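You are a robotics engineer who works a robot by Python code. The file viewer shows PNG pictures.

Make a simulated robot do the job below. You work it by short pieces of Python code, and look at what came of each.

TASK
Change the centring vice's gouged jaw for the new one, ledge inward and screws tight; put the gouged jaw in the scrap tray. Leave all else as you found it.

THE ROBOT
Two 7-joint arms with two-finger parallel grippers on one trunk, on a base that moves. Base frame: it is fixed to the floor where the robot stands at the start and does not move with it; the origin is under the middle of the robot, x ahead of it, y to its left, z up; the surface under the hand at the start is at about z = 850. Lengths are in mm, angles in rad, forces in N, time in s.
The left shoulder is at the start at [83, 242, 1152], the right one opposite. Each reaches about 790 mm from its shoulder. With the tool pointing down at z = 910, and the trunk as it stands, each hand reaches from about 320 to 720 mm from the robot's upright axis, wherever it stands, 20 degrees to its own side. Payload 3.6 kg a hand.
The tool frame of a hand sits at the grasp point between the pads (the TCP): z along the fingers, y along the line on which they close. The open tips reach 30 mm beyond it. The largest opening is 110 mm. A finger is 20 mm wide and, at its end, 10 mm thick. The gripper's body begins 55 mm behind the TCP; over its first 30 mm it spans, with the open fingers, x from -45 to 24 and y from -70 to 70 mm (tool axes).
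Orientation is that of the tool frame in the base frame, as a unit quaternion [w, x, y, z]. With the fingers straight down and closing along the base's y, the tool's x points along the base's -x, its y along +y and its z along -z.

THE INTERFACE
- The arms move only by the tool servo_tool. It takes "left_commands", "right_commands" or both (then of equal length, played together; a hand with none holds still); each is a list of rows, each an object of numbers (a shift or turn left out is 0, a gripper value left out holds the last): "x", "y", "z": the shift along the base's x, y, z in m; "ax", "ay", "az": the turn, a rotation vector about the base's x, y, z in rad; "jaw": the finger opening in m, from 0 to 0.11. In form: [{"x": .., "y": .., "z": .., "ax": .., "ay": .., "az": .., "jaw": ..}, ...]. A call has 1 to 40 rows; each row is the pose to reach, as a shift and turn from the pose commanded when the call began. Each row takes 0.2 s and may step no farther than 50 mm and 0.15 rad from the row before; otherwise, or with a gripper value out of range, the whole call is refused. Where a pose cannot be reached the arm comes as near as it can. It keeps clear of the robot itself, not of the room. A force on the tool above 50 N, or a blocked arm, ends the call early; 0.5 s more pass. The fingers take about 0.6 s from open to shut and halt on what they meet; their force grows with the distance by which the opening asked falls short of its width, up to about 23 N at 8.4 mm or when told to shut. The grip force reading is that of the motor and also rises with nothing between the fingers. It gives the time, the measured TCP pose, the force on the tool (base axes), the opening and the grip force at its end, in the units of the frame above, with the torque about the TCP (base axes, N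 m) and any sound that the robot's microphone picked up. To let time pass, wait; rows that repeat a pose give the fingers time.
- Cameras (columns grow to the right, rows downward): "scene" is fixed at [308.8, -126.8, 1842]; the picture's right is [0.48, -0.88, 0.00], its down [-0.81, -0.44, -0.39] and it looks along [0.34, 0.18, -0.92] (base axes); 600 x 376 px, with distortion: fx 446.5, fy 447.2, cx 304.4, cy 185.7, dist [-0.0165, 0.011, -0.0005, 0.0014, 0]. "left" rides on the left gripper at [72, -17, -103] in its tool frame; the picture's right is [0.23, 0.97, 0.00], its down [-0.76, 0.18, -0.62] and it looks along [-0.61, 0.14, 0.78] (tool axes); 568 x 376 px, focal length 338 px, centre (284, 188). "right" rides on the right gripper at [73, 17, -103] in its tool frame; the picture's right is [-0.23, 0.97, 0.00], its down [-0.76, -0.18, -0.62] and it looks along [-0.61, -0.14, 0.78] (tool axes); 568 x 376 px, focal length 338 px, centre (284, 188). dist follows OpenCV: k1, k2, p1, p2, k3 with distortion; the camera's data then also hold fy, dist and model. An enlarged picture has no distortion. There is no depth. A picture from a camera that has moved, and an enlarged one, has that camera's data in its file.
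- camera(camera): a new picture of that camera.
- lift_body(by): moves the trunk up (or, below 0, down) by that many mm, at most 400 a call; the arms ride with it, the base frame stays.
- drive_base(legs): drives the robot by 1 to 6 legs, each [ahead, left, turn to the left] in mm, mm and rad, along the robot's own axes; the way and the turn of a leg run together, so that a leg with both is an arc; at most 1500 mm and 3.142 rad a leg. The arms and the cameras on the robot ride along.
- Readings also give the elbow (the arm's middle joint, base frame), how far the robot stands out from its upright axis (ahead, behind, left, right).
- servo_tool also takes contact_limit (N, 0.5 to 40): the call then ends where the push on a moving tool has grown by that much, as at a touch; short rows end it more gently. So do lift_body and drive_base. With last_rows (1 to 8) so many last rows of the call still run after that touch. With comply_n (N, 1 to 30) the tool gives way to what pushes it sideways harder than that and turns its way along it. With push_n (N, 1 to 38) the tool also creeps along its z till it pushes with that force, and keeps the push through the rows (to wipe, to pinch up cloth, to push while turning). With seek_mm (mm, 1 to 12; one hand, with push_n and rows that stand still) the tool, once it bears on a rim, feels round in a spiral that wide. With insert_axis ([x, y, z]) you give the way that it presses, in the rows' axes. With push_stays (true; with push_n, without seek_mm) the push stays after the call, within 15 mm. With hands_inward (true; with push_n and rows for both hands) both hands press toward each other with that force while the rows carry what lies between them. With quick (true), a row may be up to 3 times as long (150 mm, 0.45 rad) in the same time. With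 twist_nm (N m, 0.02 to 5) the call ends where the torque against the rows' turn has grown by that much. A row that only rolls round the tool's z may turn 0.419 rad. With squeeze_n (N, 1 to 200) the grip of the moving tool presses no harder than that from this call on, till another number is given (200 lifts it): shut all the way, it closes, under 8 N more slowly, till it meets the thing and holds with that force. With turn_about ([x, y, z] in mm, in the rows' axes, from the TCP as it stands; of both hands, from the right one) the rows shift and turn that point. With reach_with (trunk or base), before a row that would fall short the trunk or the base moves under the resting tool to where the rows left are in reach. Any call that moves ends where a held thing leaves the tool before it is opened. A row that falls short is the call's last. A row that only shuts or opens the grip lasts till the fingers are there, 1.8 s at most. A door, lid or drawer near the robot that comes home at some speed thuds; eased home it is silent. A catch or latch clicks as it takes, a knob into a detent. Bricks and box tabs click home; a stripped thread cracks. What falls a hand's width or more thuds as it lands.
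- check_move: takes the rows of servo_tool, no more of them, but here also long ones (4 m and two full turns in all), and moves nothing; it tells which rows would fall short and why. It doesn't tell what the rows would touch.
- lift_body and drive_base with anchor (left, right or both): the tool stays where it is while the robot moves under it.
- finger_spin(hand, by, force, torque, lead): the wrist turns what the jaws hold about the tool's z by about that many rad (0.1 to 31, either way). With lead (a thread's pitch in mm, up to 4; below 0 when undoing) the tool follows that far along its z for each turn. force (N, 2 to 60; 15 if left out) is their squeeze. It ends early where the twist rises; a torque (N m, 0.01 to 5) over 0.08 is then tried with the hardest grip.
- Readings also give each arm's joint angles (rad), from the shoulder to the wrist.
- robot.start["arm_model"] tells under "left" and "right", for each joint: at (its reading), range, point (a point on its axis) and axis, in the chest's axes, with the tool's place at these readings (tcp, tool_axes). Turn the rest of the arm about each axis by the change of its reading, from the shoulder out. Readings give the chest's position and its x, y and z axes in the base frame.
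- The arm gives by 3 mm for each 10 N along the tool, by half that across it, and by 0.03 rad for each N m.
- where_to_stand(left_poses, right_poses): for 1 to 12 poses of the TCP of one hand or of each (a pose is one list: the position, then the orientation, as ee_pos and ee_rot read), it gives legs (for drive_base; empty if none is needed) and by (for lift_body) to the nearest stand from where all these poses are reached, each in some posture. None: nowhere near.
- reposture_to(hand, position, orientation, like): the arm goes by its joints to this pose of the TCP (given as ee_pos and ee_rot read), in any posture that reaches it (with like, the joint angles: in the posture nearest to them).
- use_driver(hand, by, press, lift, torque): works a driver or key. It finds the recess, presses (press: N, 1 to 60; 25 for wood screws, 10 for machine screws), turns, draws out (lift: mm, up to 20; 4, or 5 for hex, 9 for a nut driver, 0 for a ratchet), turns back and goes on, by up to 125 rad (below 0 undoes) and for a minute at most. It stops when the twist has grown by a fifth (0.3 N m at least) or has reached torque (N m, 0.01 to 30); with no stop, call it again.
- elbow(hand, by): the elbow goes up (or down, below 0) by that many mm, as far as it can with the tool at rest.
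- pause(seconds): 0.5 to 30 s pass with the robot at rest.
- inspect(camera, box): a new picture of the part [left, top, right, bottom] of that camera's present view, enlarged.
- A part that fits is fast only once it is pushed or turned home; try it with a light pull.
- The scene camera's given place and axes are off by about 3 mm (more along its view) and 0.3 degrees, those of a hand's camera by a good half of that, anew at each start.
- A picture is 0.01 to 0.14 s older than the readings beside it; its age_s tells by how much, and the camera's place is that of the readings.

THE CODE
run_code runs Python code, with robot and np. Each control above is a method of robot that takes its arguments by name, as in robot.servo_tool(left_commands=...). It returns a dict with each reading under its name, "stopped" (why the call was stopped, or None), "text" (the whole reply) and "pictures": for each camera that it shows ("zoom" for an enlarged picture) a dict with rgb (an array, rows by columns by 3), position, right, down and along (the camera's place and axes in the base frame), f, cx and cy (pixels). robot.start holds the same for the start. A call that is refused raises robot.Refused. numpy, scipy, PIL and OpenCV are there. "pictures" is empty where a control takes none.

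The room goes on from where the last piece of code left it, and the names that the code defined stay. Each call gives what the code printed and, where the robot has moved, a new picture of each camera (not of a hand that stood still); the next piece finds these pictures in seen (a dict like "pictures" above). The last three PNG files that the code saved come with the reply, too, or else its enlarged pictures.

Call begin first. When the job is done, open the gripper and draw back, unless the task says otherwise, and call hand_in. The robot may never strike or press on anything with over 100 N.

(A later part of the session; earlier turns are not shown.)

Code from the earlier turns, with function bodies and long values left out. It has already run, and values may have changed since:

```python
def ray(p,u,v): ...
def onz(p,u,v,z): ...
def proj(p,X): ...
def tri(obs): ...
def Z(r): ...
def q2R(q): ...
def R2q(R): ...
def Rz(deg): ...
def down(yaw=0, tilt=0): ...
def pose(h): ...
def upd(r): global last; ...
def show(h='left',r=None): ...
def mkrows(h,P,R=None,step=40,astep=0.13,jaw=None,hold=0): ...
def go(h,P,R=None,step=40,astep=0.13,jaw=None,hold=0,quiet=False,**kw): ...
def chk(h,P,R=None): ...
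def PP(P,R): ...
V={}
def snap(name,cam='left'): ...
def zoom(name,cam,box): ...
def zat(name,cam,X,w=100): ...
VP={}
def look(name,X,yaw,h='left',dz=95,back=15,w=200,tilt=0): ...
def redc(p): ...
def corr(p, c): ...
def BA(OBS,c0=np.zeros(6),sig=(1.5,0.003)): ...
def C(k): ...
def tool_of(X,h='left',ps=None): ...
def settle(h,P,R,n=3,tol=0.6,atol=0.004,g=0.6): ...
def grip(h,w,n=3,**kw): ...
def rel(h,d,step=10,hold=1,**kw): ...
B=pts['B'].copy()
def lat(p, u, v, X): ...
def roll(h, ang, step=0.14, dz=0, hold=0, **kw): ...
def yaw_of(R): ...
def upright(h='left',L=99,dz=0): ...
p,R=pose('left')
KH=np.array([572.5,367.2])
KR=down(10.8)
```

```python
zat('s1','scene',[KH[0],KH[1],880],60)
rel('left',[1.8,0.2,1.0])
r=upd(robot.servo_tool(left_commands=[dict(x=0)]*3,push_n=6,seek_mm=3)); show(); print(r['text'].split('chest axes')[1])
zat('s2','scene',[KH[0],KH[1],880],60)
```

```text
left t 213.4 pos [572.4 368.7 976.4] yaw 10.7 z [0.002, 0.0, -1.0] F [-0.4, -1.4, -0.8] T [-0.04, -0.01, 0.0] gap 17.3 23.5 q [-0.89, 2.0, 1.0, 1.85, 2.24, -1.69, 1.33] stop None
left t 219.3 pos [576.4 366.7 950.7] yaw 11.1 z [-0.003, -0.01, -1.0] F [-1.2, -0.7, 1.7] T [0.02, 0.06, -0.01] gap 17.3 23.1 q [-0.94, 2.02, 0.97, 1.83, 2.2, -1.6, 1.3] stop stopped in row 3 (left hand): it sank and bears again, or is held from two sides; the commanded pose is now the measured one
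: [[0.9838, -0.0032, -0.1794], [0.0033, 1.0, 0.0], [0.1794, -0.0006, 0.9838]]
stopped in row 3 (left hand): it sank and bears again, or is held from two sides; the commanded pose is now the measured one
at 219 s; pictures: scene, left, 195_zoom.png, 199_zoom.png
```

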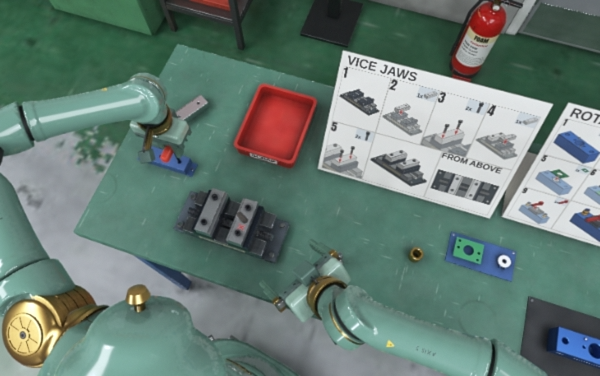

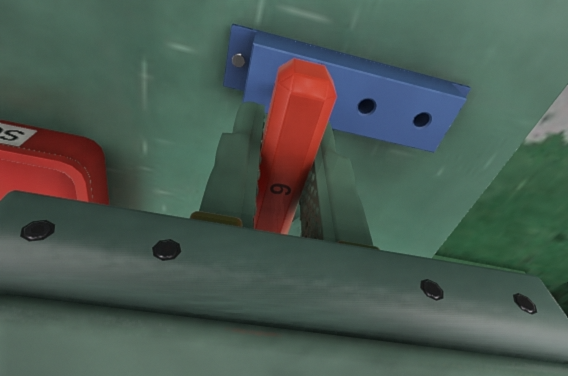

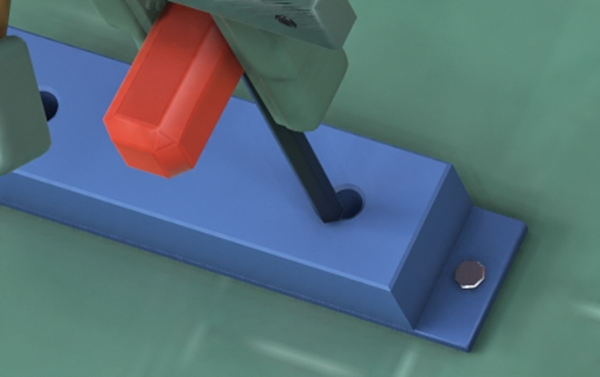

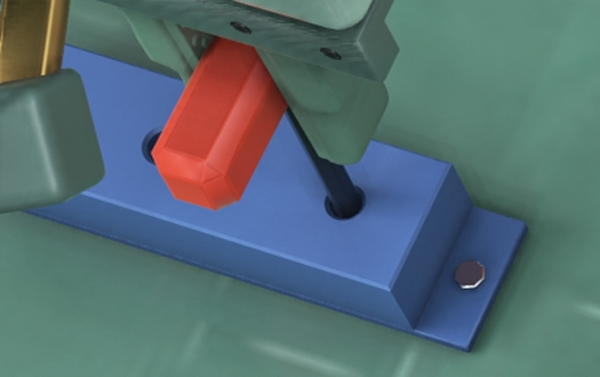

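```python
rel('left',[-1.5,0,0.5])
grip('left',24,n=3); grip('left',45,n=2)
rel('left',[0,0,75],step=20)
snap('kback')
A=np.array([480.0,132.3,941.0]);B=np.array([538.6,143.2,940.3])
go('left',[A[0],A[1],1025],down(10.5),jaw=30,hold=2)
go('left',[A[0],A[1],985],down(10.5),step=15,hold=2); settle('left',[A[0],A[1],985],down(10.5)); show()
zat('f1','left',A,160); VP['f1']=pose('left')
zat('f1r','right',[A[0],A[1],950],120)
```

```text
left t 219.8 pos [575.1 368.  950.9] yaw 11.0 z [0.001, -0.012, -1.0] F [1.6, 0.3, -1.0] T [-0.01, -0.22, 0.01] gap 17.3 22.8 q [-0.94, 2.0, 0.97, 1.84, 2.18, -1.59, 1.3] stop None
left t 221.0 pos [574.8 366.5 952.4] yaw 11.0 z [0.001, -0.012, -1.0] F [-0.1, 0.2, -0.2] T [0.0, 0.02, -0.03] gap 24.5 0.0 q [-0.94, 2.0, 0.97, 1.84, 2.19, -1.59, 1.3] stop None
left t 221.8 pos [573.9 367.  951.1] yaw 11.1 z [0.003, -0.014, -1.0] F [0.0, 0.4, -0.1] T [0.01, 0.01, 0.0] gap 45.6 0.1 q [-0.93, 2.0, 0.97, 1.84, 2.19, -1.59, 1.3] stop None
left t 223.3 pos [ 573.4  367.7 1024.8] yaw 11.0 z [0.001, -0.012, -1.0] F [0.2, 1.3, -0.3] T [0.01, -0.01, 0.0] gap 45.6 0.1 q [-0.7, 2.04, 0.89, 1.82, 2.39, -1.74, 1.33] stop None
left t 225.3 pos [ 480.4  132.6 1029.4] yaw 10.8 z [-0.002, -0.004, -1.0] F [-0.6, -0.8, -0.1] T [0.02, 0.0, -0.01] gap 30.4 0.1 q [-0.73, 2.52, 1.09, 2.21, 2.4, -1.45, 1.99] stop None
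left t 226.6 pos [480.9 133.5 982.7] yaw 10.3 z [-0.001, 0.006, -1.0] F [-0.6, 0.2, 0.3] T [-0.01, -0.01, -0.02] gap 30.4 0.0 q [-0.83, 2.55, 1.06, 2.24, 2.24, -1.39, 2.04] stop None
left t 228.7 pos [481.2 131.6 984.9] yaw 10.2 z [-0.005, 0.006, -1.0] F [-0.5, -0.4, -0.1] T [-0.01, -0.02, 0.0] gap 30.4 0.0 q [-0.82, 2.55, 1.06, 2.23, 2.25, -1.39, 2.03] stop None
at 229 s; pictures: scene, left, 212_zoom.png, 214_zoom.png
```

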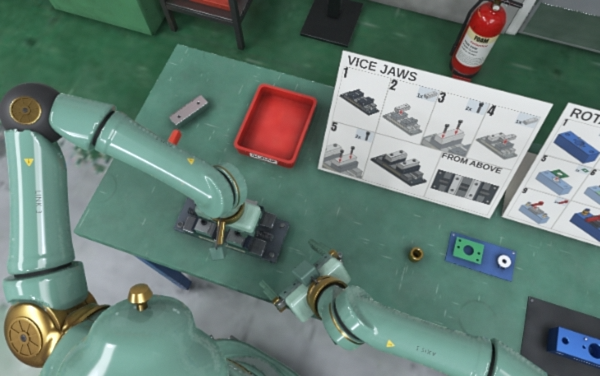

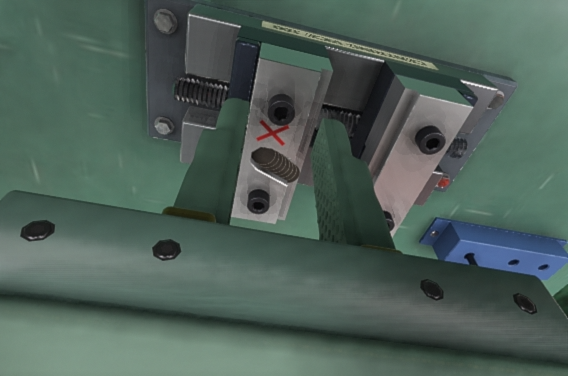

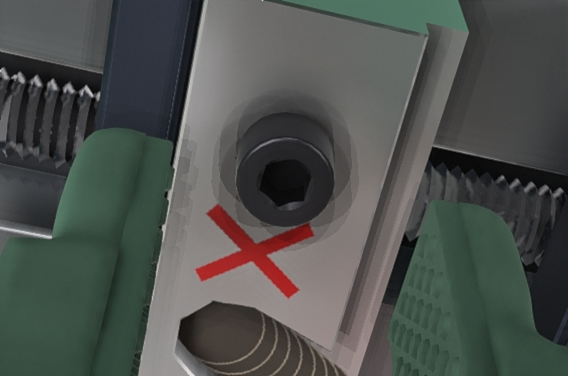

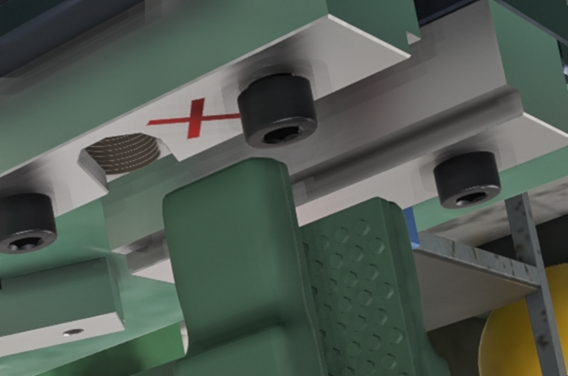

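```python
print(onz(C('f1'),285,183,941), lat(V['f1r'],283,134,A))
Y=-79.5
go('left',[A[0],A[1],985],down(Y),hold=2,jaw=20); settle('left',[A[0],A[1],985],down(Y)); show()
zat('f2','left',A,160); VP['f2']=pose('left')
zat('f2r','right',[A[0],A[1],950],120)
```

```text
[481.3 134.  941. ] [478.46 132.78 940.18]
left t 232.2 pos [478.9 133.1 982.8] yaw -79.3 z [-0.001, -0.002, -1.0] F [0.1, -0.7, -1.4] T [-0.03, 0.04, 0.02] gap 20.4 0.1 q [-0.99, 2.48, 1.22, 2.24, 2.22, -1.56, 0.57] stop None
left t 234.4 pos [479.3 133.1 984.2] yaw -79.7 z [-0.004, -0.002, -1.0] F [0.9, 0.3, -0.6] T [0.01, 0.01, 0.02] gap 20.4 0.1 q [-0.99, 2.48, 1.23, 2.24, 2.23, -1.56, 0.56] stop None
at 234 s; pictures: scene, left, 221_zoom.png, 223_zoom.png
```

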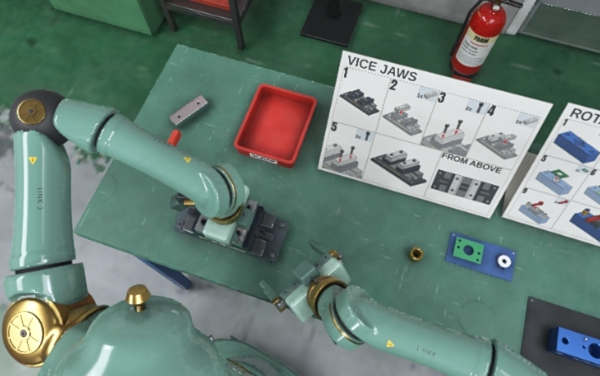

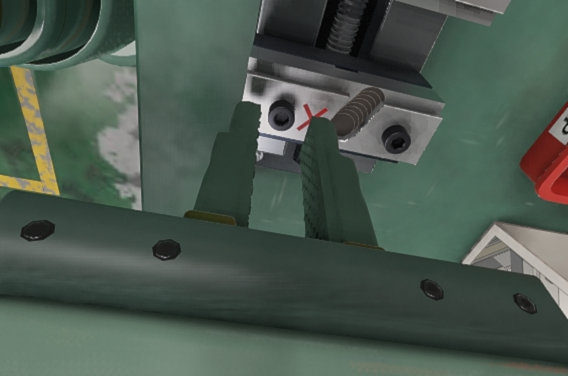

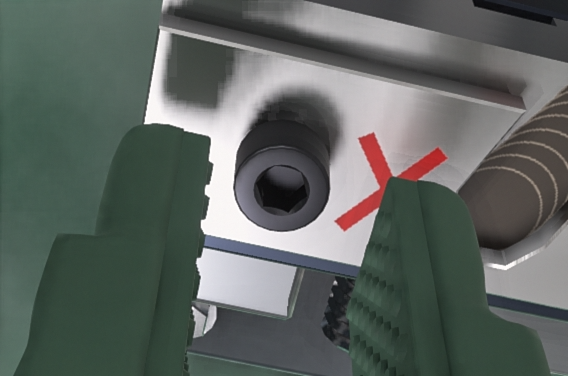

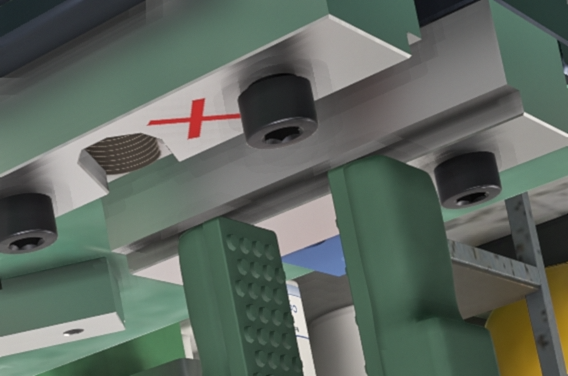

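```python
print(onz(C('f2'),282,188,941))
p,R=VP['f2']
for s in (-1,1): print(proj(C('f2'),p+R@[10,s*10.2,30]),proj(V['f2'],p+R@[10,s*10.2,30]))
p,R=VP['f1']
for s in (-1,1): print(proj(C('f1'),p+R@[10,s*15.2,30]),proj(V['f1'],p+R@[10,s*15.2,30]))
A[:2]=[480.2,132.8]
r=go('left',[A[0],A[1],958],down(Y),step=2,contact_limit=3)
zat('f3','left',A,160); VP['f3']=pose('left')
zat('f3r','right',[A[0],A[1],950],120)
```

```text
[481.5  130.18 941.  ]
[208.78 120.18] [215.9  141.73]
[373.32 157.06] [379.86 176.86]
[161.19 123.89] [168.6  146.23]
[410.1 179.8] [416.62 199.49]
left t 237.5 pos [480.2 132.9 963.4] yaw -79.1 z [0.005, 0.003, -1.0] F [-1.2, -0.7, 2.3] T [-0.02, 0.06, -0.02] gap 20.7 0.1 q [-0.97, 2.51, 1.15, 2.24, 2.16, -1.48, 0.56] stop stopped in row 13 (left hand): the force on the tool changed by as much as was asked; the commanded pose now lies on the row's line, as far along as the tool got
at 237 s; pictures: scene, left, 227_zoom.png, 229_zoom.png
```

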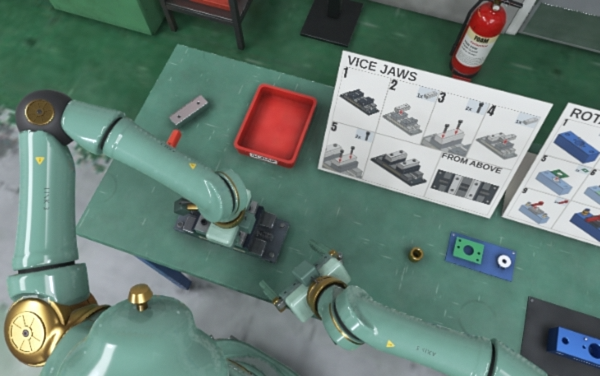

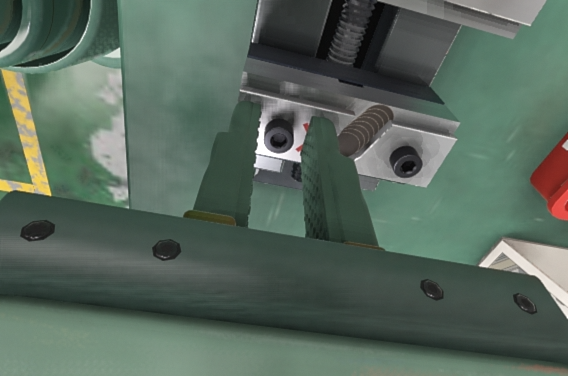

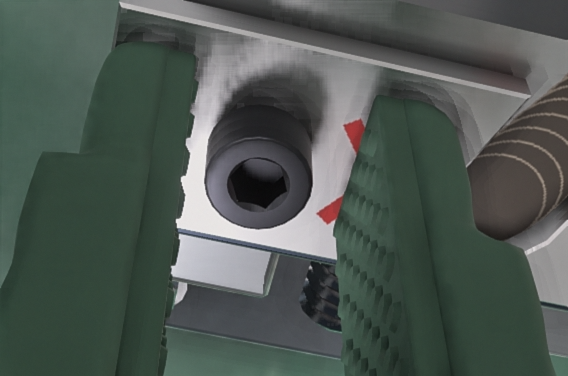

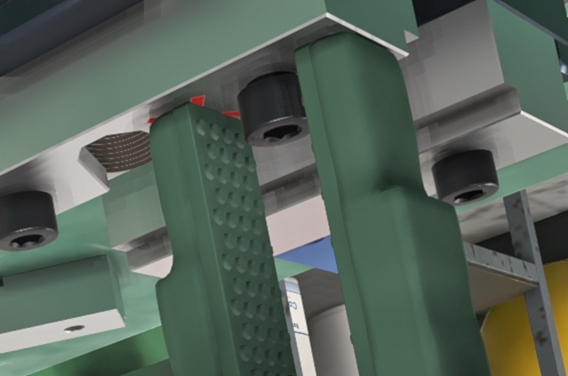

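```python
A[:]=[480.7,132.6,942.8]
go('left',[A[0],A[1],965.3],down(Y),hold=2)
r=upd(robot.finger_spin(hand='left',by=-25,force=15,lead=-1.25)); show(); print(r['text'].split('chest axes')[1])
zat('f4r','right',[A[0],A[1],950],120); snap('f4')
```

```text
left t 238.1 pos [481.6 132.4 965.9] yaw -79.6 z [-0.001, 0.006, -1.0] F [-0.1, -0.9, 0.5] T [0.01, -0.01, 0.0] gap 20.5 0.1 q [-0.97, 2.51, 1.16, 2.24, 2.17, -1.48, 0.55] stop None
left t 303.4 pos [477.9 132.  973.2] yaw 40.5 z [-0.015, 0.005, -1.0] F [1.1, 0.8, 0.5] T [0.0, -0.02, 0.03] gap 11.9 13.1 q [-0.81, 2.56, 1.03, 2.24, 2.24, -1.35, 2.56] stop it has come off its thread and is still held
: [[0.9823, -0.0032, -0.1873], [0.0033, 1.0, 0.0], [0.1873, -0.0006, 0.9823]]
fingers rolled: -17.802
strokes: 7
stopped: it has come off its thread and is still held
at 303 s; pictures: scene, left, 234_zoom.png
```

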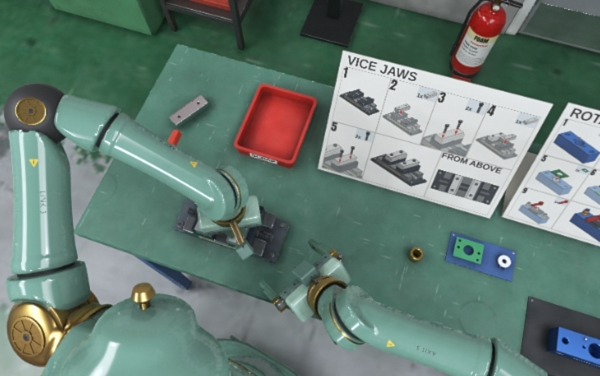

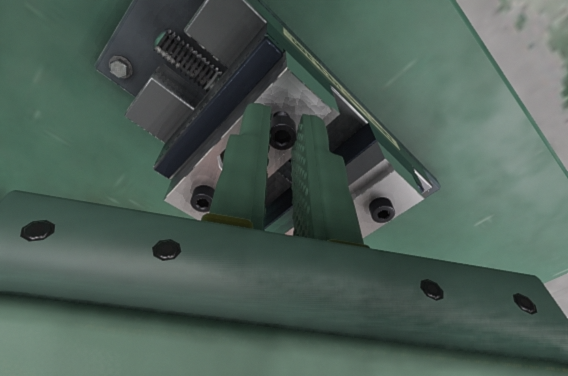

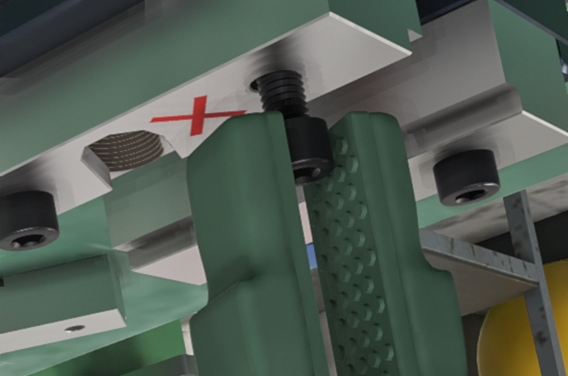

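```python
p,R=pose('left')
r=go('left',p+[0.8,0,8],None,step=2,contact_limit=6)
r=go('left',p+[0.8,0,36],None,step=4,contact_limit=6,hold=1)
zat('f5r','right',[A[0],A[1],955],120); VP['f5']=pose('left')
zat('f5','left',pose('left')[0]+[0,0,-40],160)
```

```text
left t 304.8 pos [480.3 131.  982.6] yaw 40.5 z [-0.015, 0.007, -1.0] F [0.8, 0.5, 0.1] T [0.01, 0.01, 0.01] gap 12.0 23.3 q [-0.79, 2.56, 1.04, 2.23, 2.27, -1.37, 2.54] stop None
left t 306.5 pos [ 479.5  131.7 1008.1] yaw 40.5 z [-0.015, 0.005, -1.0] F [0.4, 0.0, -0.6] T [-0.03, 0.0, -0.04] gap 12.0 22.8 q [-0.76, 2.54, 1.07, 2.22, 2.36, -1.42, 2.53] stop None
at 307 s; pictures: scene, left, 240_zoom.png, 242_zoom.png
```

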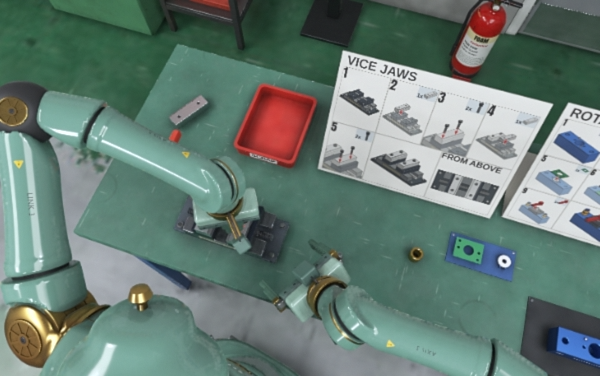

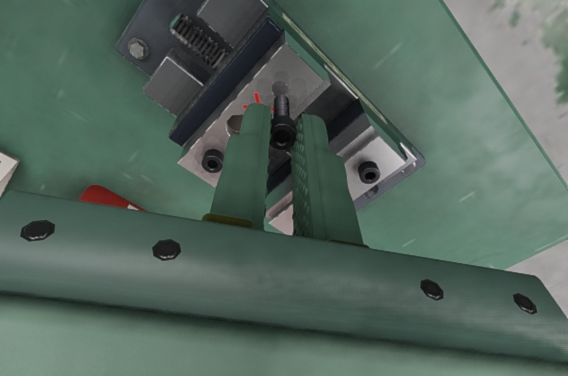

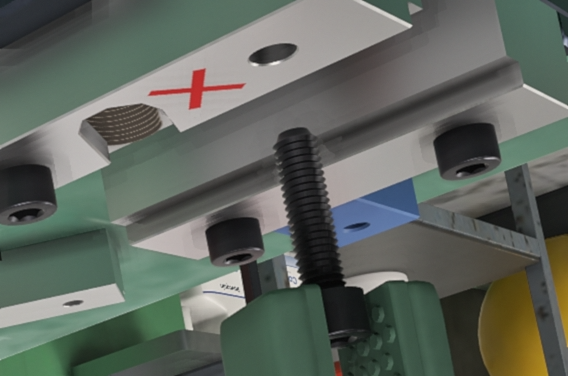

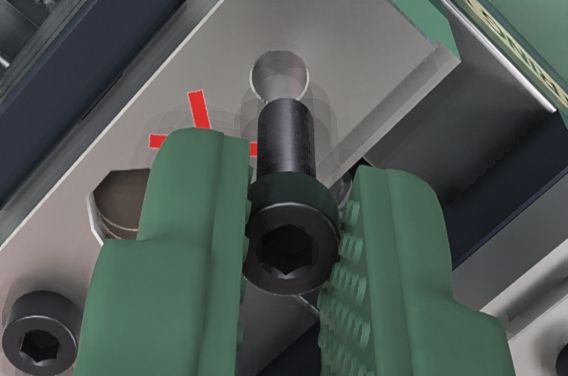

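```python
print(tri([(C('f5'),287,121),(V['f5r'],295,136)]), tri([(C('f5'),279,77),(V['f5r'],273,55)]))
print(tool_of(tri([(C('f5'),287,121),(V['f5r'],295,136)])[0]), tool_of(onz(C('f5'),288,250,1008.1-22)))
print(lat(V['f5r'],295,136,A),lat(V['f5r'],273,55,A))
H1=np.array([564.3,413.8,878.]);H2=np.array([558.4,445.6,878.])
rel('left',[0,0,55],step=30)
go('left',[H2[0],H2[1],1060],down(-79.5),hold=1)
go('left',[H2[0],H2[1],985],down(-79.5),step=25,hold=1)
go('left',[H2[0],H2[1],948],down(-79.5),step=15,hold=2); settle('left',[H2[0],H2[1],948],down(-79.5)); show()
zat('h1','left',H2+[0,0,10],120); VP['h1']=pose('left')
zat('h1s','scene',H2,70)
```

```text
(array([479.13, 135.4 , 945.35]), [0.98, 0.98]) (array([479.8 , 134.27, 930.02]), [0.9, 0.9])
[-2.61  2.2  62.77] [-1.45  1.39 22.01]
[477.56 133.56 945.94] [478.56 133.26 930.4 ]
left t 307.3 pos [ 478.3  133.1 1061.4] yaw 40.5 z [-0.015, 0.005, -1.0] F [-0.2, -0.3, -0.9] T [0.02, -0.01, -0.01] gap 12.0 23.1 q [-0.62, 2.53, 1.11, 2.17, 2.57, -1.53, 2.48] stop None
left t 311.3 pos [ 555.6  444.6 1062.5] yaw -79.3 z [0.0, -0.003, -1.0] F [0.1, -0.4, 1.2] T [-0.04, 0.03, 0.0] gap 12.0 22.9 q [-0.82, 1.84, 1.25, 1.72, 2.53, -2.2, -0.19] stop None
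left t 312.5 pos [559.7 446.9 986.1] yaw -79.7 z [0.003, 0.003, -1.0] F [0.6, -0.4, 0.7] T [-0.01, 0.02, -0.04] gap 12.0 22.6 q [-0.98, 1.82, 1.16, 1.76, 2.26, -1.87, -0.38] stop None
left t 314.1 pos [559.4 443.8 947. ] yaw -79.3 z [0.003, 0.003, -1.0] F [0.4, -0.3, -0.5] T [-0.03, -0.01, 0.01] gap 12.0 22.9 q [-1.01, 1.85, 1.02, 1.75, 2.14, -1.66, -0.46] stop None
left t 316.3 pos [557.7 445.6 948.9] yaw -79.8 z [-0.0, 0.003, -1.0] F [0.8, 0.5, -0.2] T [0.03, -0.01, 0.01] gap 12.0 22.9 q [-0.98, 1.85, 0.98, 1.75, 2.14, -1.64, -0.48] stop None
at 316 s; pictures: scene, left, 252_zoom.png, 254_zoom.png
```

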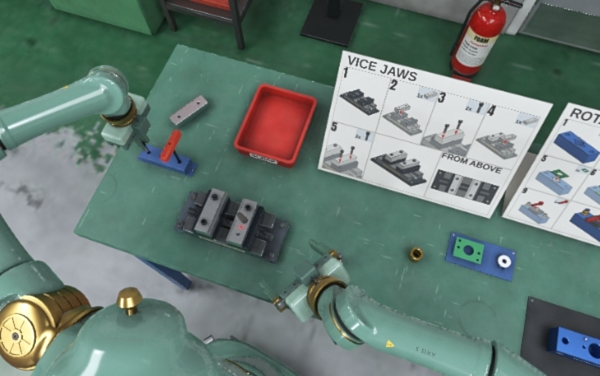

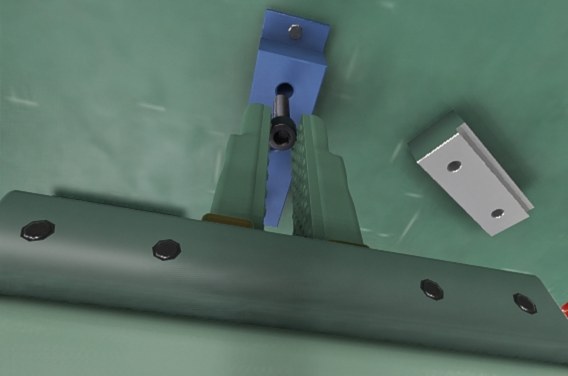

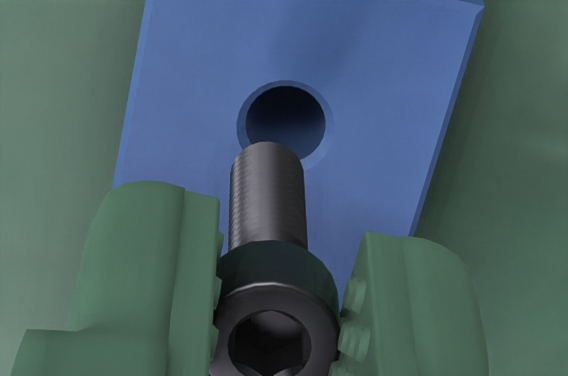

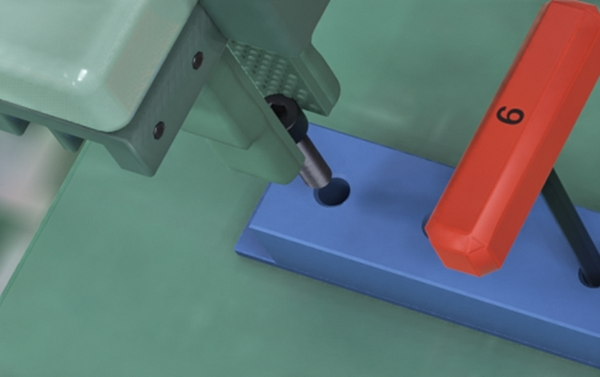

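```python
th,e1=tri([(C('h1'),286,125),(V['h1s'],332,191)]); tt,e2=tri([(C('h1'),268,174),(V['h1s'],319,178)])
print(th,e1,tt,e2,tt-th)
for L in (59,60,61,62):
    z=VP['h1'][0][2]-L
    print(L,onz(C('h1'),268,174,z)-onz(C('h1'),286,125,878),onz(V['h1s'],319,178,z)-onz(V['h1s'],332,191,878))
```

```text
[561.4  443.4  870.53] [0.87, 0.87] [559.82 441.93 882.72] [0.87, 0.87] [-1.58 -1.47 12.19]
59 [-1.56 -1.32 11.9 ] [-1.52 -1.34 11.9 ]
60 [-1.38 -1.74 10.9 ] [-1.25 -0.75 10.9 ]
61 [-1.21 -2.15  9.9 ] [-0.99 -0.15  9.9 ]
62 [-1.04 -2.57  8.9 ] [-0.73  0.44  8.9 ]
at 316 s; pictures: none, as the robot has not moved
```

```python
p,R=pose('left'); T=p[:2]+[1.5,1.3]
go('left',[T[0],T[1],941],None,step=4,hold=2); settle('left',[T[0],T[1],941],R,n=2); show()
zat('h2','left',H2+[0,0,10],120); VP['h2']=pose('left')
zat('h2s','scene',H2,70)
r=go('left',[T[0],T[1],916],None,step=2,contact_limit=3)
zat('h3s','scene',H2,70)
```

```text
left t 317.8 pos [557.3 445.4 940.4] yaw -79.8 z [-0.0, 0.003, -1.0] F [-0.4, 0.0, 0.8] T [0.0, -0.01, 0.0] gap 12.0 23.4 q [-0.96, 1.88, 0.89, 1.73, 2.12, -1.55, -0.52] stop None
left t 319.3 pos [559.9 448.3 940.5] yaw -79.8 z [-0.0, 0.003, -1.0] F [0.0, 0.4, -0.6] T [0.0, 0.03, 0.0] gap 12.0 22.9 q [-0.97, 1.89, 0.88, 1.71, 2.12, -1.53, -0.54] stop None
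left t 322.2 pos [558.7 447.3 915.4] yaw -79.8 z [-0.0, 0.003, -1.0] F [0.4, -0.9, 0.6] T [-0.02, -0.02, 0.01] gap 12.0 22.7 q [-1.02, 1.91, 0.86, 1.7, 2.07, -1.44, -0.56] stop None
at 322 s; pictures: scene, left, 260_zoom.png, 262_zoom.png, 265_zoom.png
```

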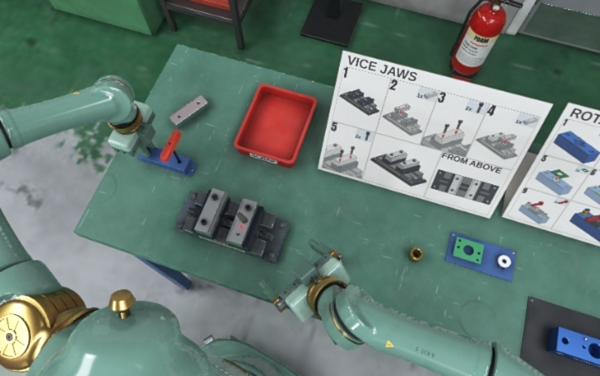

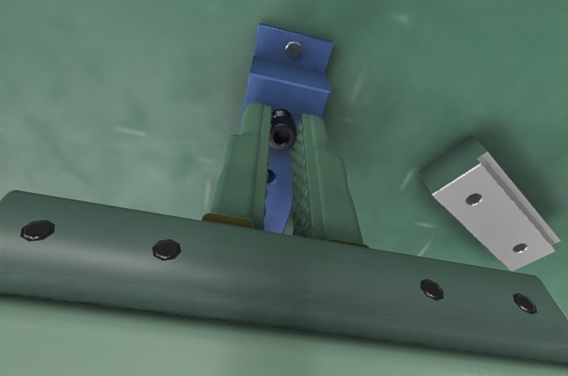

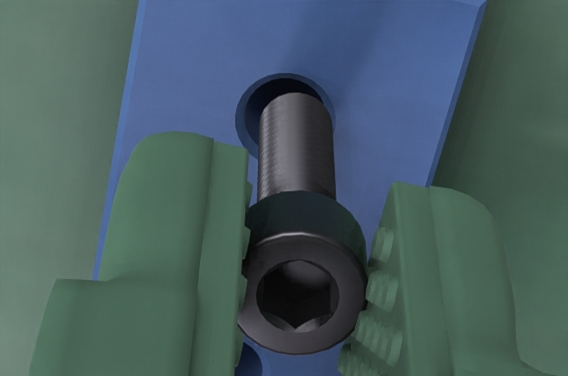

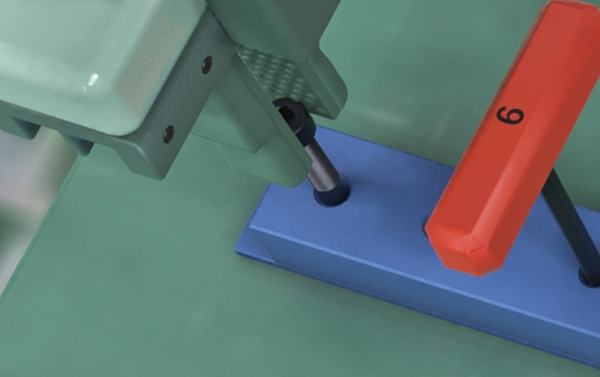

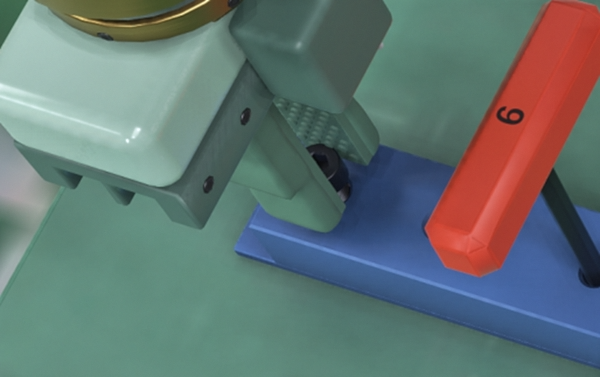

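```python
r=go('left',[T[0],T[1],909],None,step=1,contact_limit=2.5)
PARK2=pose('left')
grip('left',22,n=3)
rel('left',[0,0,30],step=10)
zat('h4s','scene',H2,70)
rel('left',[0,0,90],step=30)
B=np.array([538.8,143.2,942.])
go('left',[B[0],B[1],1030],down(-79.5),hold=1)
go('left',[B[0],B[1],978],down(-79.5),step=15,hold=2); settle('left',[B[0],B[1],978],down(-79.5)); show()
zat('g1','left',B,160); VP['g1']=pose('left')
zat('g1r','right',[B[0],B[1],950],120)
```

```text
left t 323.7 pos [559.3 445.4 913.8] yaw -79.8 z [-0.0, 0.003, -1.0] F [0.7, 0.9, 1.7] T [0.02, 0.01, 0.04] gap 12.0 23.0 q [-1.03, 1.91, 0.86, 1.7, 2.07, -1.44, -0.56] stop stopped in row 5 (left hand): the force on the tool changed by as much as was asked; the commanded pose now lies on the row's line, as far along as the tool got
left t 324.7 pos [559.4 445.7 913.3] yaw -79.8 z [-0.0, 0.003, -1.0] F [1.1, 0.5, 0.2] T [0.03, -0.04, -0.02] gap 21.9 0.0 q [-1.03, 1.91, 0.86, 1.7, 2.07, -1.44, -0.57] stop None
left t 325.8 pos [558.8 447.4 940.6] yaw -79.8 z [-0.002, 0.001, -1.0] F [1.2, 0.5, 0.6] T [-0.02, 0.02, 0.02] gap 21.9 0.1 q [-0.95, 1.89, 0.86, 1.72, 2.12, -1.53, -0.53] stop None
left t 327.0 pos [ 559.4  444.8 1036.6] yaw -79.8 z [0.001, 0.002, -1.0] F [-0.5, 0.5, 0.1] T [0.02, -0.01, 0.0] gap 21.9 0.1 q [-0.64, 1.92, 0.77, 1.72, 2.35, -1.78, -0.45] stop None
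left t 329.3 pos [ 536.3  142.2 1026.8] yaw -79.3 z [0.003, 0.0, -1.0] F [0.7, 0.4, -0.2] T [0.02, 0.03, 0.0] gap 21.9 0.0 q [-0.84, 2.57, 1.03, 1.99, 2.34, -1.43, 0.25] stop None
left t 330.8 pos [540.1 142.3 977.8] yaw -79.7 z [0.0, 0.0, -1.0] F [-0.6, -0.4, 0.1] T [-0.02, -0.02, 0.01] gap 21.9 0.1 q [-0.97, 2.57, 1.02, 1.99, 2.2, -1.37, 0.27] stop None
left t 333.3 pos [540.3 143.1 977.1] yaw -79.4 z [-0.007, -0.002, -1.0] F [0.6, -1.0, 0.3] T [0.01, 0.0, -0.02] gap 21.9 0.1 q [-0.97, 2.57, 1.02, 1.99, 2.2, -1.37, 0.26] stop None
at 333 s; pictures: scene, left, 271_zoom.png, 279_zoom.png, 281_zoom.png
```

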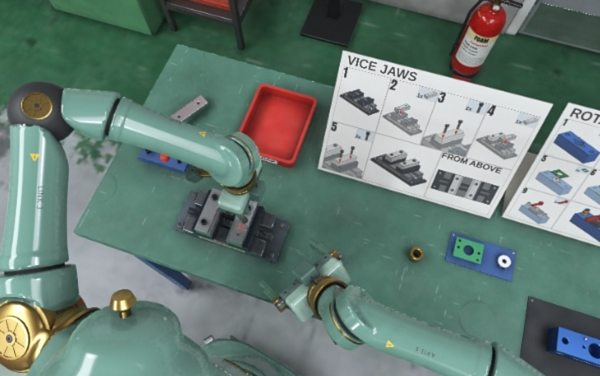

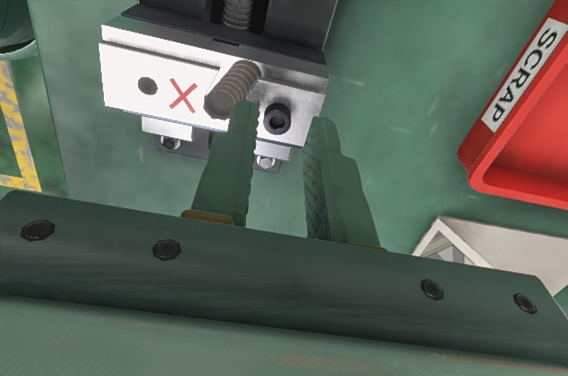

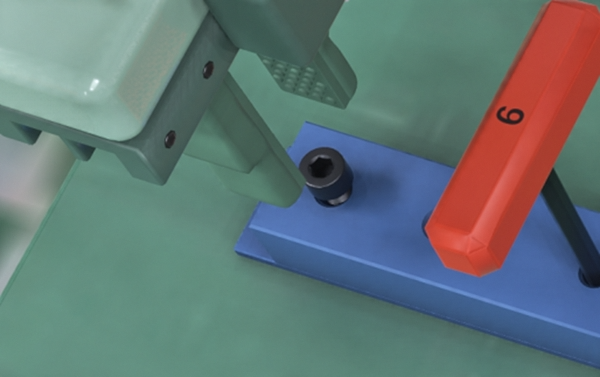

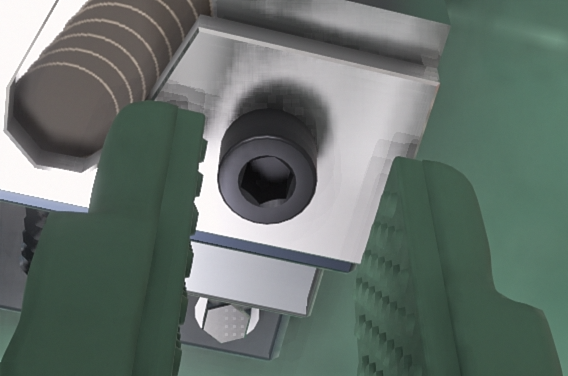

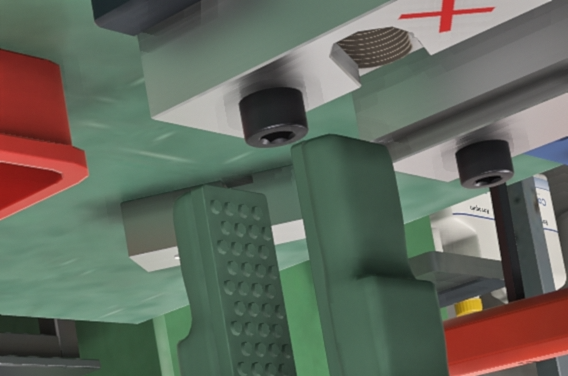

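```python
print(onz(C('g1'),267,181,942.),lat(V['g1r'],277,134,B))
rel('left',[0,0,12])
r=upd(robot.elbow(hand='left',by=-70)); show()
B[:2]=[539.2,143.3]
go('left',[B[0],B[1],975],down(-79.5),step=5,hold=2); settle('left',[B[0],B[1],975],down(-79.5)); show()
r=go('left',[B[0],B[1],964.7],down(-79.5),step=2,hold=1,contact_limit=3)
zat('g2','left',B,160); VP['g2']=pose('left')
```

```text
[538.21 140.83 942.  ] [538.18 143.52 938.89]
left t 334.1 pos [539.9 144.2 991.1] yaw -79.4 z [-0.004, -0.002, -1.0] F [-0.4, -0.5, 0.2] T [-0.02, 0.03, 0.01] gap 21.9 0.1 q [-0.94, 2.56, 1.02, 1.99, 2.24, -1.39, 0.26] stop None
left t 335.1 pos [539.2 143.8 990.2] yaw -79.3 z [0.0, 0.0, -1.0] F [-0.3, 0.1, 0.4] T [-0.04, 0.02, -0.05] gap 21.9 0.1 q [-1.14, 2.48, 1.28, 2.0, 2.21, -1.64, 0.4] stop None
left t 336.8 pos [540.5 143.7 975.5] yaw -79.4 z [0.003, 0.0, -1.0] F [-0.2, -0.5, 0.1] T [-0.03, -0.01, 0.0] gap 21.9 0.0 q [-1.12, 2.51, 1.19, 1.99, 2.16, -1.53, 0.36] stop None
left t 338.9 pos [539.2 143.2 973.4] yaw -79.8 z [-0.003, -0.003, -1.0] F [1.1, 0.3, 0.5] T [-0.01, 0.01, 0.0] gap 21.9 0.0 q [-1.12, 2.51, 1.18, 1.99, 2.16, -1.53, 0.35] stop None
left t 340.3 pos [539.4 143.9 966.1] yaw -79.3 z [-0.003, -0.0, -1.0] F [0.5, 0.0, 0.2] T [0.0, 0.02, 0.02] gap 21.9 0.0 q [-1.13, 2.51, 1.17, 1.98, 2.14, -1.51, 0.35] stop None
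at 340 s; pictures: scene, left, 291_zoom.png
```

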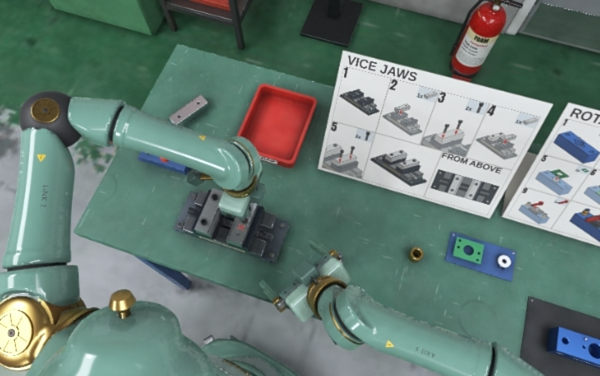

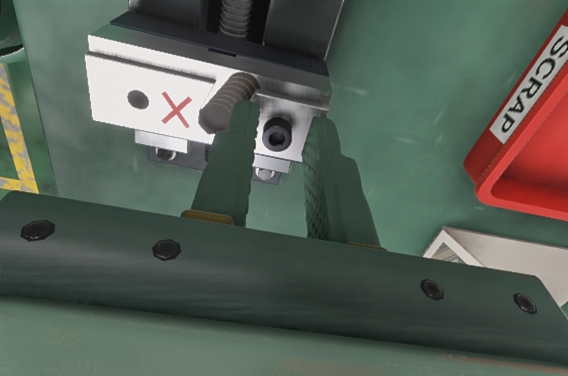

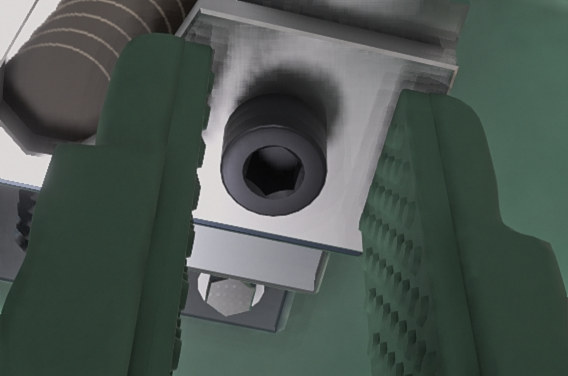

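```python
rel('left',[-0.9,-0.6,-1.0],hold=2)
r=upd(robot.finger_spin(hand='left',by=-29,force=15,lead=-1.25)); show(); print(r['text'].split('chest axes')[1])
zat('g4r','right',[B[0],B[1],950],120)
```

```text
left t 341.0 pos [538.9 144.1 963.7] yaw -79.3 z [-0.003, -0.0, -1.0] F [0.4, 0.3, -0.3] T [-0.02, -0.03, -0.01] gap 21.9 0.0 q [-1.14, 2.51, 1.17, 1.99, 2.13, -1.51, 0.36] stop None
left t 408.2 pos [538.4 140.7 968.2] yaw 50.7 z [-0.011, -0.005, -1.0] F [0.2, 0.3, -0.3] T [0.02, 0.02, -0.02] gap 20.2 0.0 q [-0.98, 2.56, 1.03, 2.0, 2.19, -1.38, 2.55] stop None
: [[0.9865, -0.0032, -0.1637], [0.0033, 1.0, 0.0], [0.1637, -0.0005, 0.9865]]
fingers rolled: -17.977
strokes: 7
at 408 s; pictures: scene, left, 296_zoom.png
```

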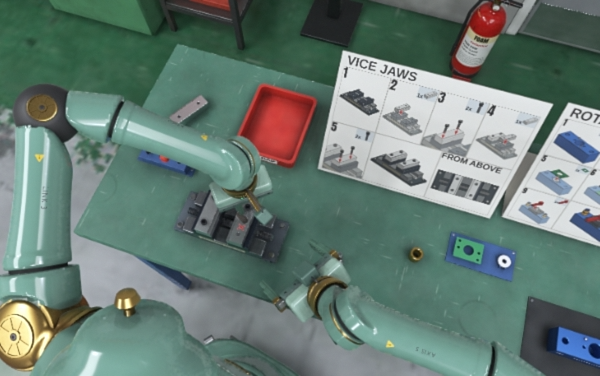

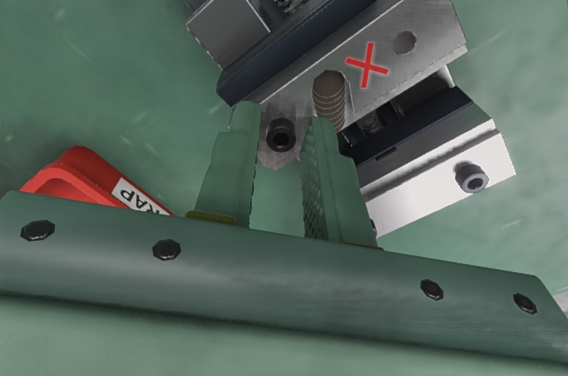

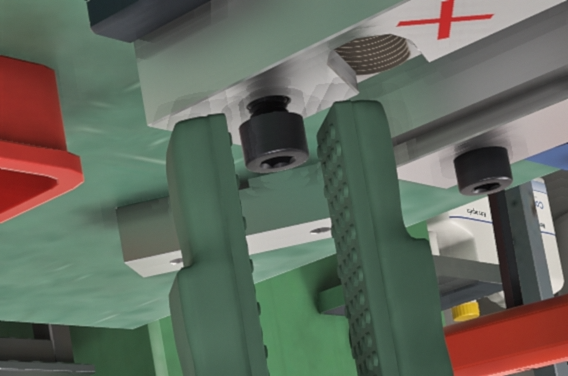

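```python
go('left',[538.8,143.0,968],down(-79.5),hold=2); settle('left',[538.8,143.0,968],down(-79.5),n=2); show()
r=upd(robot.finger_spin(hand='left',by=-15,force=15,lead=-1.25)); show(); print(r['text'].split('chest axes')[1])
zat('g5r','right',[B[0],B[1],950],120)
```

```text
left t 412.6 pos [538.1 145.2 969.2] yaw -79.4 z [-0.006, 0.002, -1.0] F [-0.3, 0.1, 0.3] T [-0.03, -0.04, -0.01] gap 20.2 0.1 q [-1.08, 2.52, 1.14, 2.0, 2.16, -1.49, 0.35] stop None
left t 413.9 pos [540.2 143.2 967.4] yaw -79.6 z [0.003, -0.003, -1.0] F [0.2, -0.1, -0.9] T [0.02, -0.02, 0.0] gap 20.2 0.1 q [-1.08, 2.52, 1.14, 2.0, 2.15, -1.48, 0.34] stop None
left t 433.0 pos [536.3 143.  973.3] yaw 50.1 z [0.005, -0.002, -1.0] F [-0.1, -0.6, -0.8] T [0.01, 0.03, 0.0] gap 12.0 13.3 q [-0.96, 2.56, 1.02, 2.01, 2.18, -1.36, 2.54] stop it has come off its thread and is still held
: [[0.9869, -0.0032, -0.1613], [0.0033, 1.0, 0.0], [0.1613, -0.0005, 0.9869]]
fingers rolled: -5.411
strokes: 3
stopped: it has come off its thread and is still held
at 433 s; pictures: scene, left, 303_zoom.png
```

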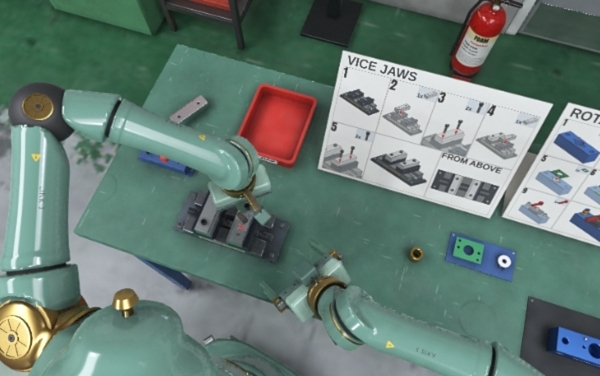

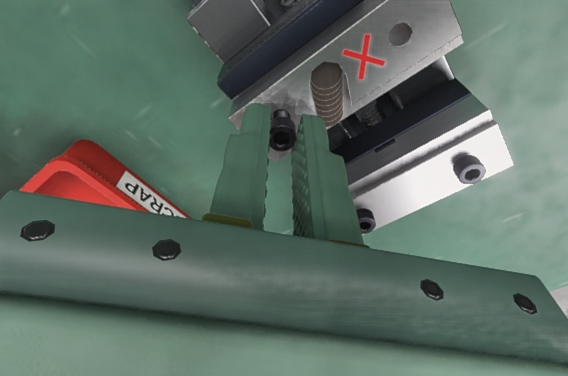

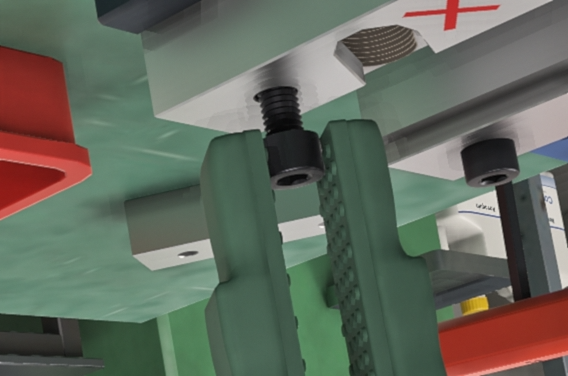

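```python
p,R=pose('left')
r=go('left',p+[0.8,0,8],None,step=2,contact_limit=5)
r=go('left',p+[1.2,0,36],None,step=4,contact_limit=5,hold=1)
zat('g6r','right',[B[0],B[1],955],120)
if not r['stopped']:
    rel('left',[0,0,55],step=30)
    go('left',[H1[0],H1[1]+15,1060],down(-79.5),hold=1)
    go('left',[H1[0],H1[1],1000],down(-79.5),step=25,hold=1)
    go('left',[H1[0],H1[1],948],down(-79.5),step=10,hold=2,contact_limit=5); settle('left',[H1[0],H1[1],948],down(-79.5)); show()
    zat('i1','left',H1+[0,0,10],120); VP['i1']=pose('left')
    zat('i1s','scene',H1+[0,0,25],90)
```

```text
left t 434.4 pos [538.6 141.5 981.9] yaw 50.1 z [0.004, -0.003, -1.0] F [-0.5, -0.8, -0.4] T [0.01, 0.03, -0.02] gap 11.9 22.8 q [-0.95, 2.57, 1.02, 2.0, 2.21, -1.38, 2.53] stop None
left t 436.3 pos [ 538.   143.6 1009.6] yaw 50.1 z [0.005, -0.002, -1.0] F [0.2, -0.1, -0.3] T [0.0, -0.02, -0.02] gap 11.9 22.9 q [-0.87, 2.55, 1.04, 2.0, 2.31, -1.43, 2.53] stop None
left t 437.2 pos [ 539.1  144.  1063.9] yaw 50.1 z [0.004, -0.0, -1.0] F [-0.5, 0.1, -0.9] T [0.04, -0.01, 0.03] gap 11.9 22.9 q [-0.74, 2.56, 1.07, 1.96, 2.49, -1.54, 2.5] stop None
left t 441.5 pos [ 563.   428.2 1059.9] yaw -79.1 z [-0.003, 0.003, -1.0] F [-1.0, 0.7, -0.6] T [0.0, -0.02, -0.03] gap 11.9 23.4 q [-0.79, 1.91, 1.09, 1.72, 2.45, -2.03, -0.25] stop None
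left t 442.7 pos [565.6 413.5 999.1] yaw -79.6 z [-0.004, -0.005, -1.0] F [0.3, 0.7, 0.2] T [-0.01, 0.0, 0.01] gap 11.9 23.4 q [-0.9, 1.91, 1.03, 1.78, 2.27, -1.78, -0.33] stop None
left t 445.5 pos [562.5 414.3 949.9] yaw -79.4 z [0.004, -0.001, -1.0] F [-0.3, -1.0, -0.5] T [-0.04, 0.01, 0.02] gap 11.9 22.9 q [-0.96, 1.93, 0.91, 1.78, 2.13, -1.56, -0.42] stop None
left t 447.6 pos [565.  413.4 948.3] yaw -79.4 z [0.004, 0.002, -1.0] F [-0.4, -1.2, -0.1] T [0.02, 0.0, 0.0] gap 11.9 22.6 q [-0.96, 1.95, 0.89, 1.77, 2.13, -1.53, -0.43] stop None
at 448 s; pictures: scene, left, 308_zoom.png, 317_zoom.png, 319_zoom.png
```

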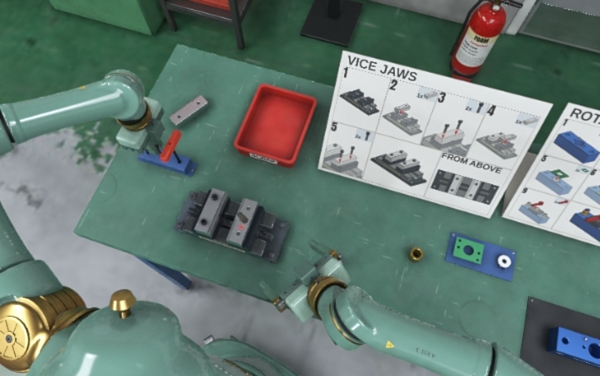

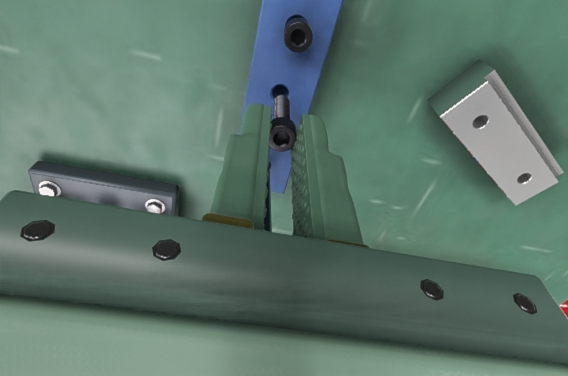

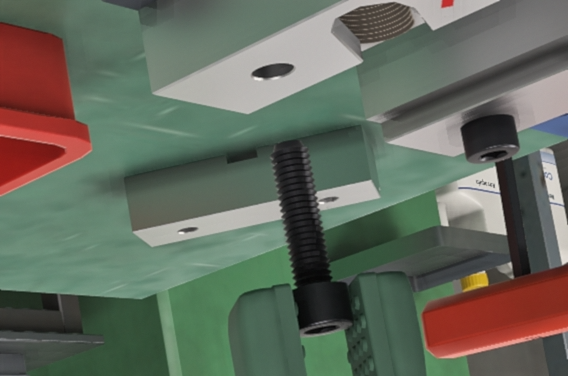

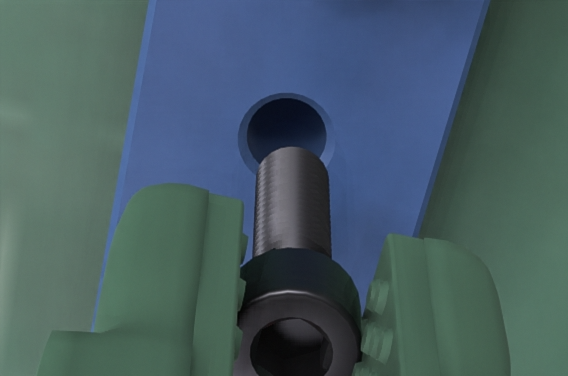

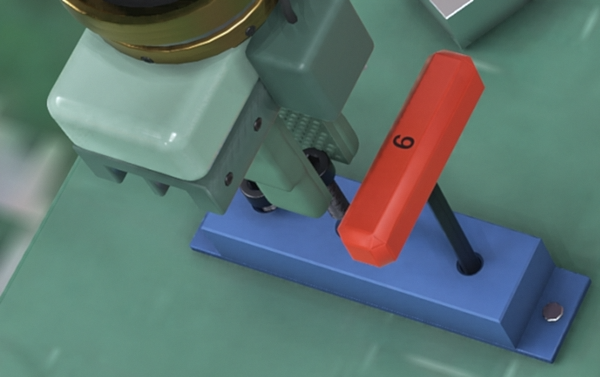

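```python
d=onz(C('i1'),292,179,VP['i1'][0][2]-59.5)-onz(C('i1'),286,137,878); print(d)
p,R=pose('left'); T=p[:2]-d[:2]
go('left',[T[0],T[1],941],None,step=4,hold=2); settle('left',[T[0],T[1],941],R,n=2); show()
zat('i2','left',H1+[0,0,10],120); VP['i2']=pose('left')
r=go('left',[T[0],T[1],911],None,step=1.5,contact_limit=3)
zat('i3s','scene',H1+[0,0,45],90)
```

```text
[ 0.74  0.1  10.8 ]
left t 448.6 pos [563.8 412.1 940. ] yaw -79.4 z [0.004, 0.002, -1.0] F [-0.7, 0.1, 0.7] T [0.03, 0.0, 0.01] gap 11.9 22.6 q [-0.98, 1.95, 0.89, 1.77, 2.11, -1.5, -0.44] stop None
left t 450.0 pos [564.8 414.5 941. ] yaw -79.6 z [0.004, 0.002, -1.0] F [-0.8, 0.2, -0.4] T [0.01, 0.0, 0.02] gap 11.9 23.0 q [-0.98, 1.95, 0.89, 1.77, 2.11, -1.51, -0.44] stop None
left t 454.7 pos [564.  412.9 914.2] yaw -79.6 z [0.004, 0.002, -1.0] F [0.9, 0.2, 1.4] T [0.05, -0.04, -0.02] gap 11.9 23.5 q [-1.04, 1.96, 0.87, 1.76, 2.05, -1.41, -0.47] stop stopped in row 21 (left hand): the force on the tool changed by as much as was asked; the commanded pose now lies on the row's line, as far along as the tool got
at 455 s; pictures: scene, left, 325_zoom.png, 328_zoom.png
```

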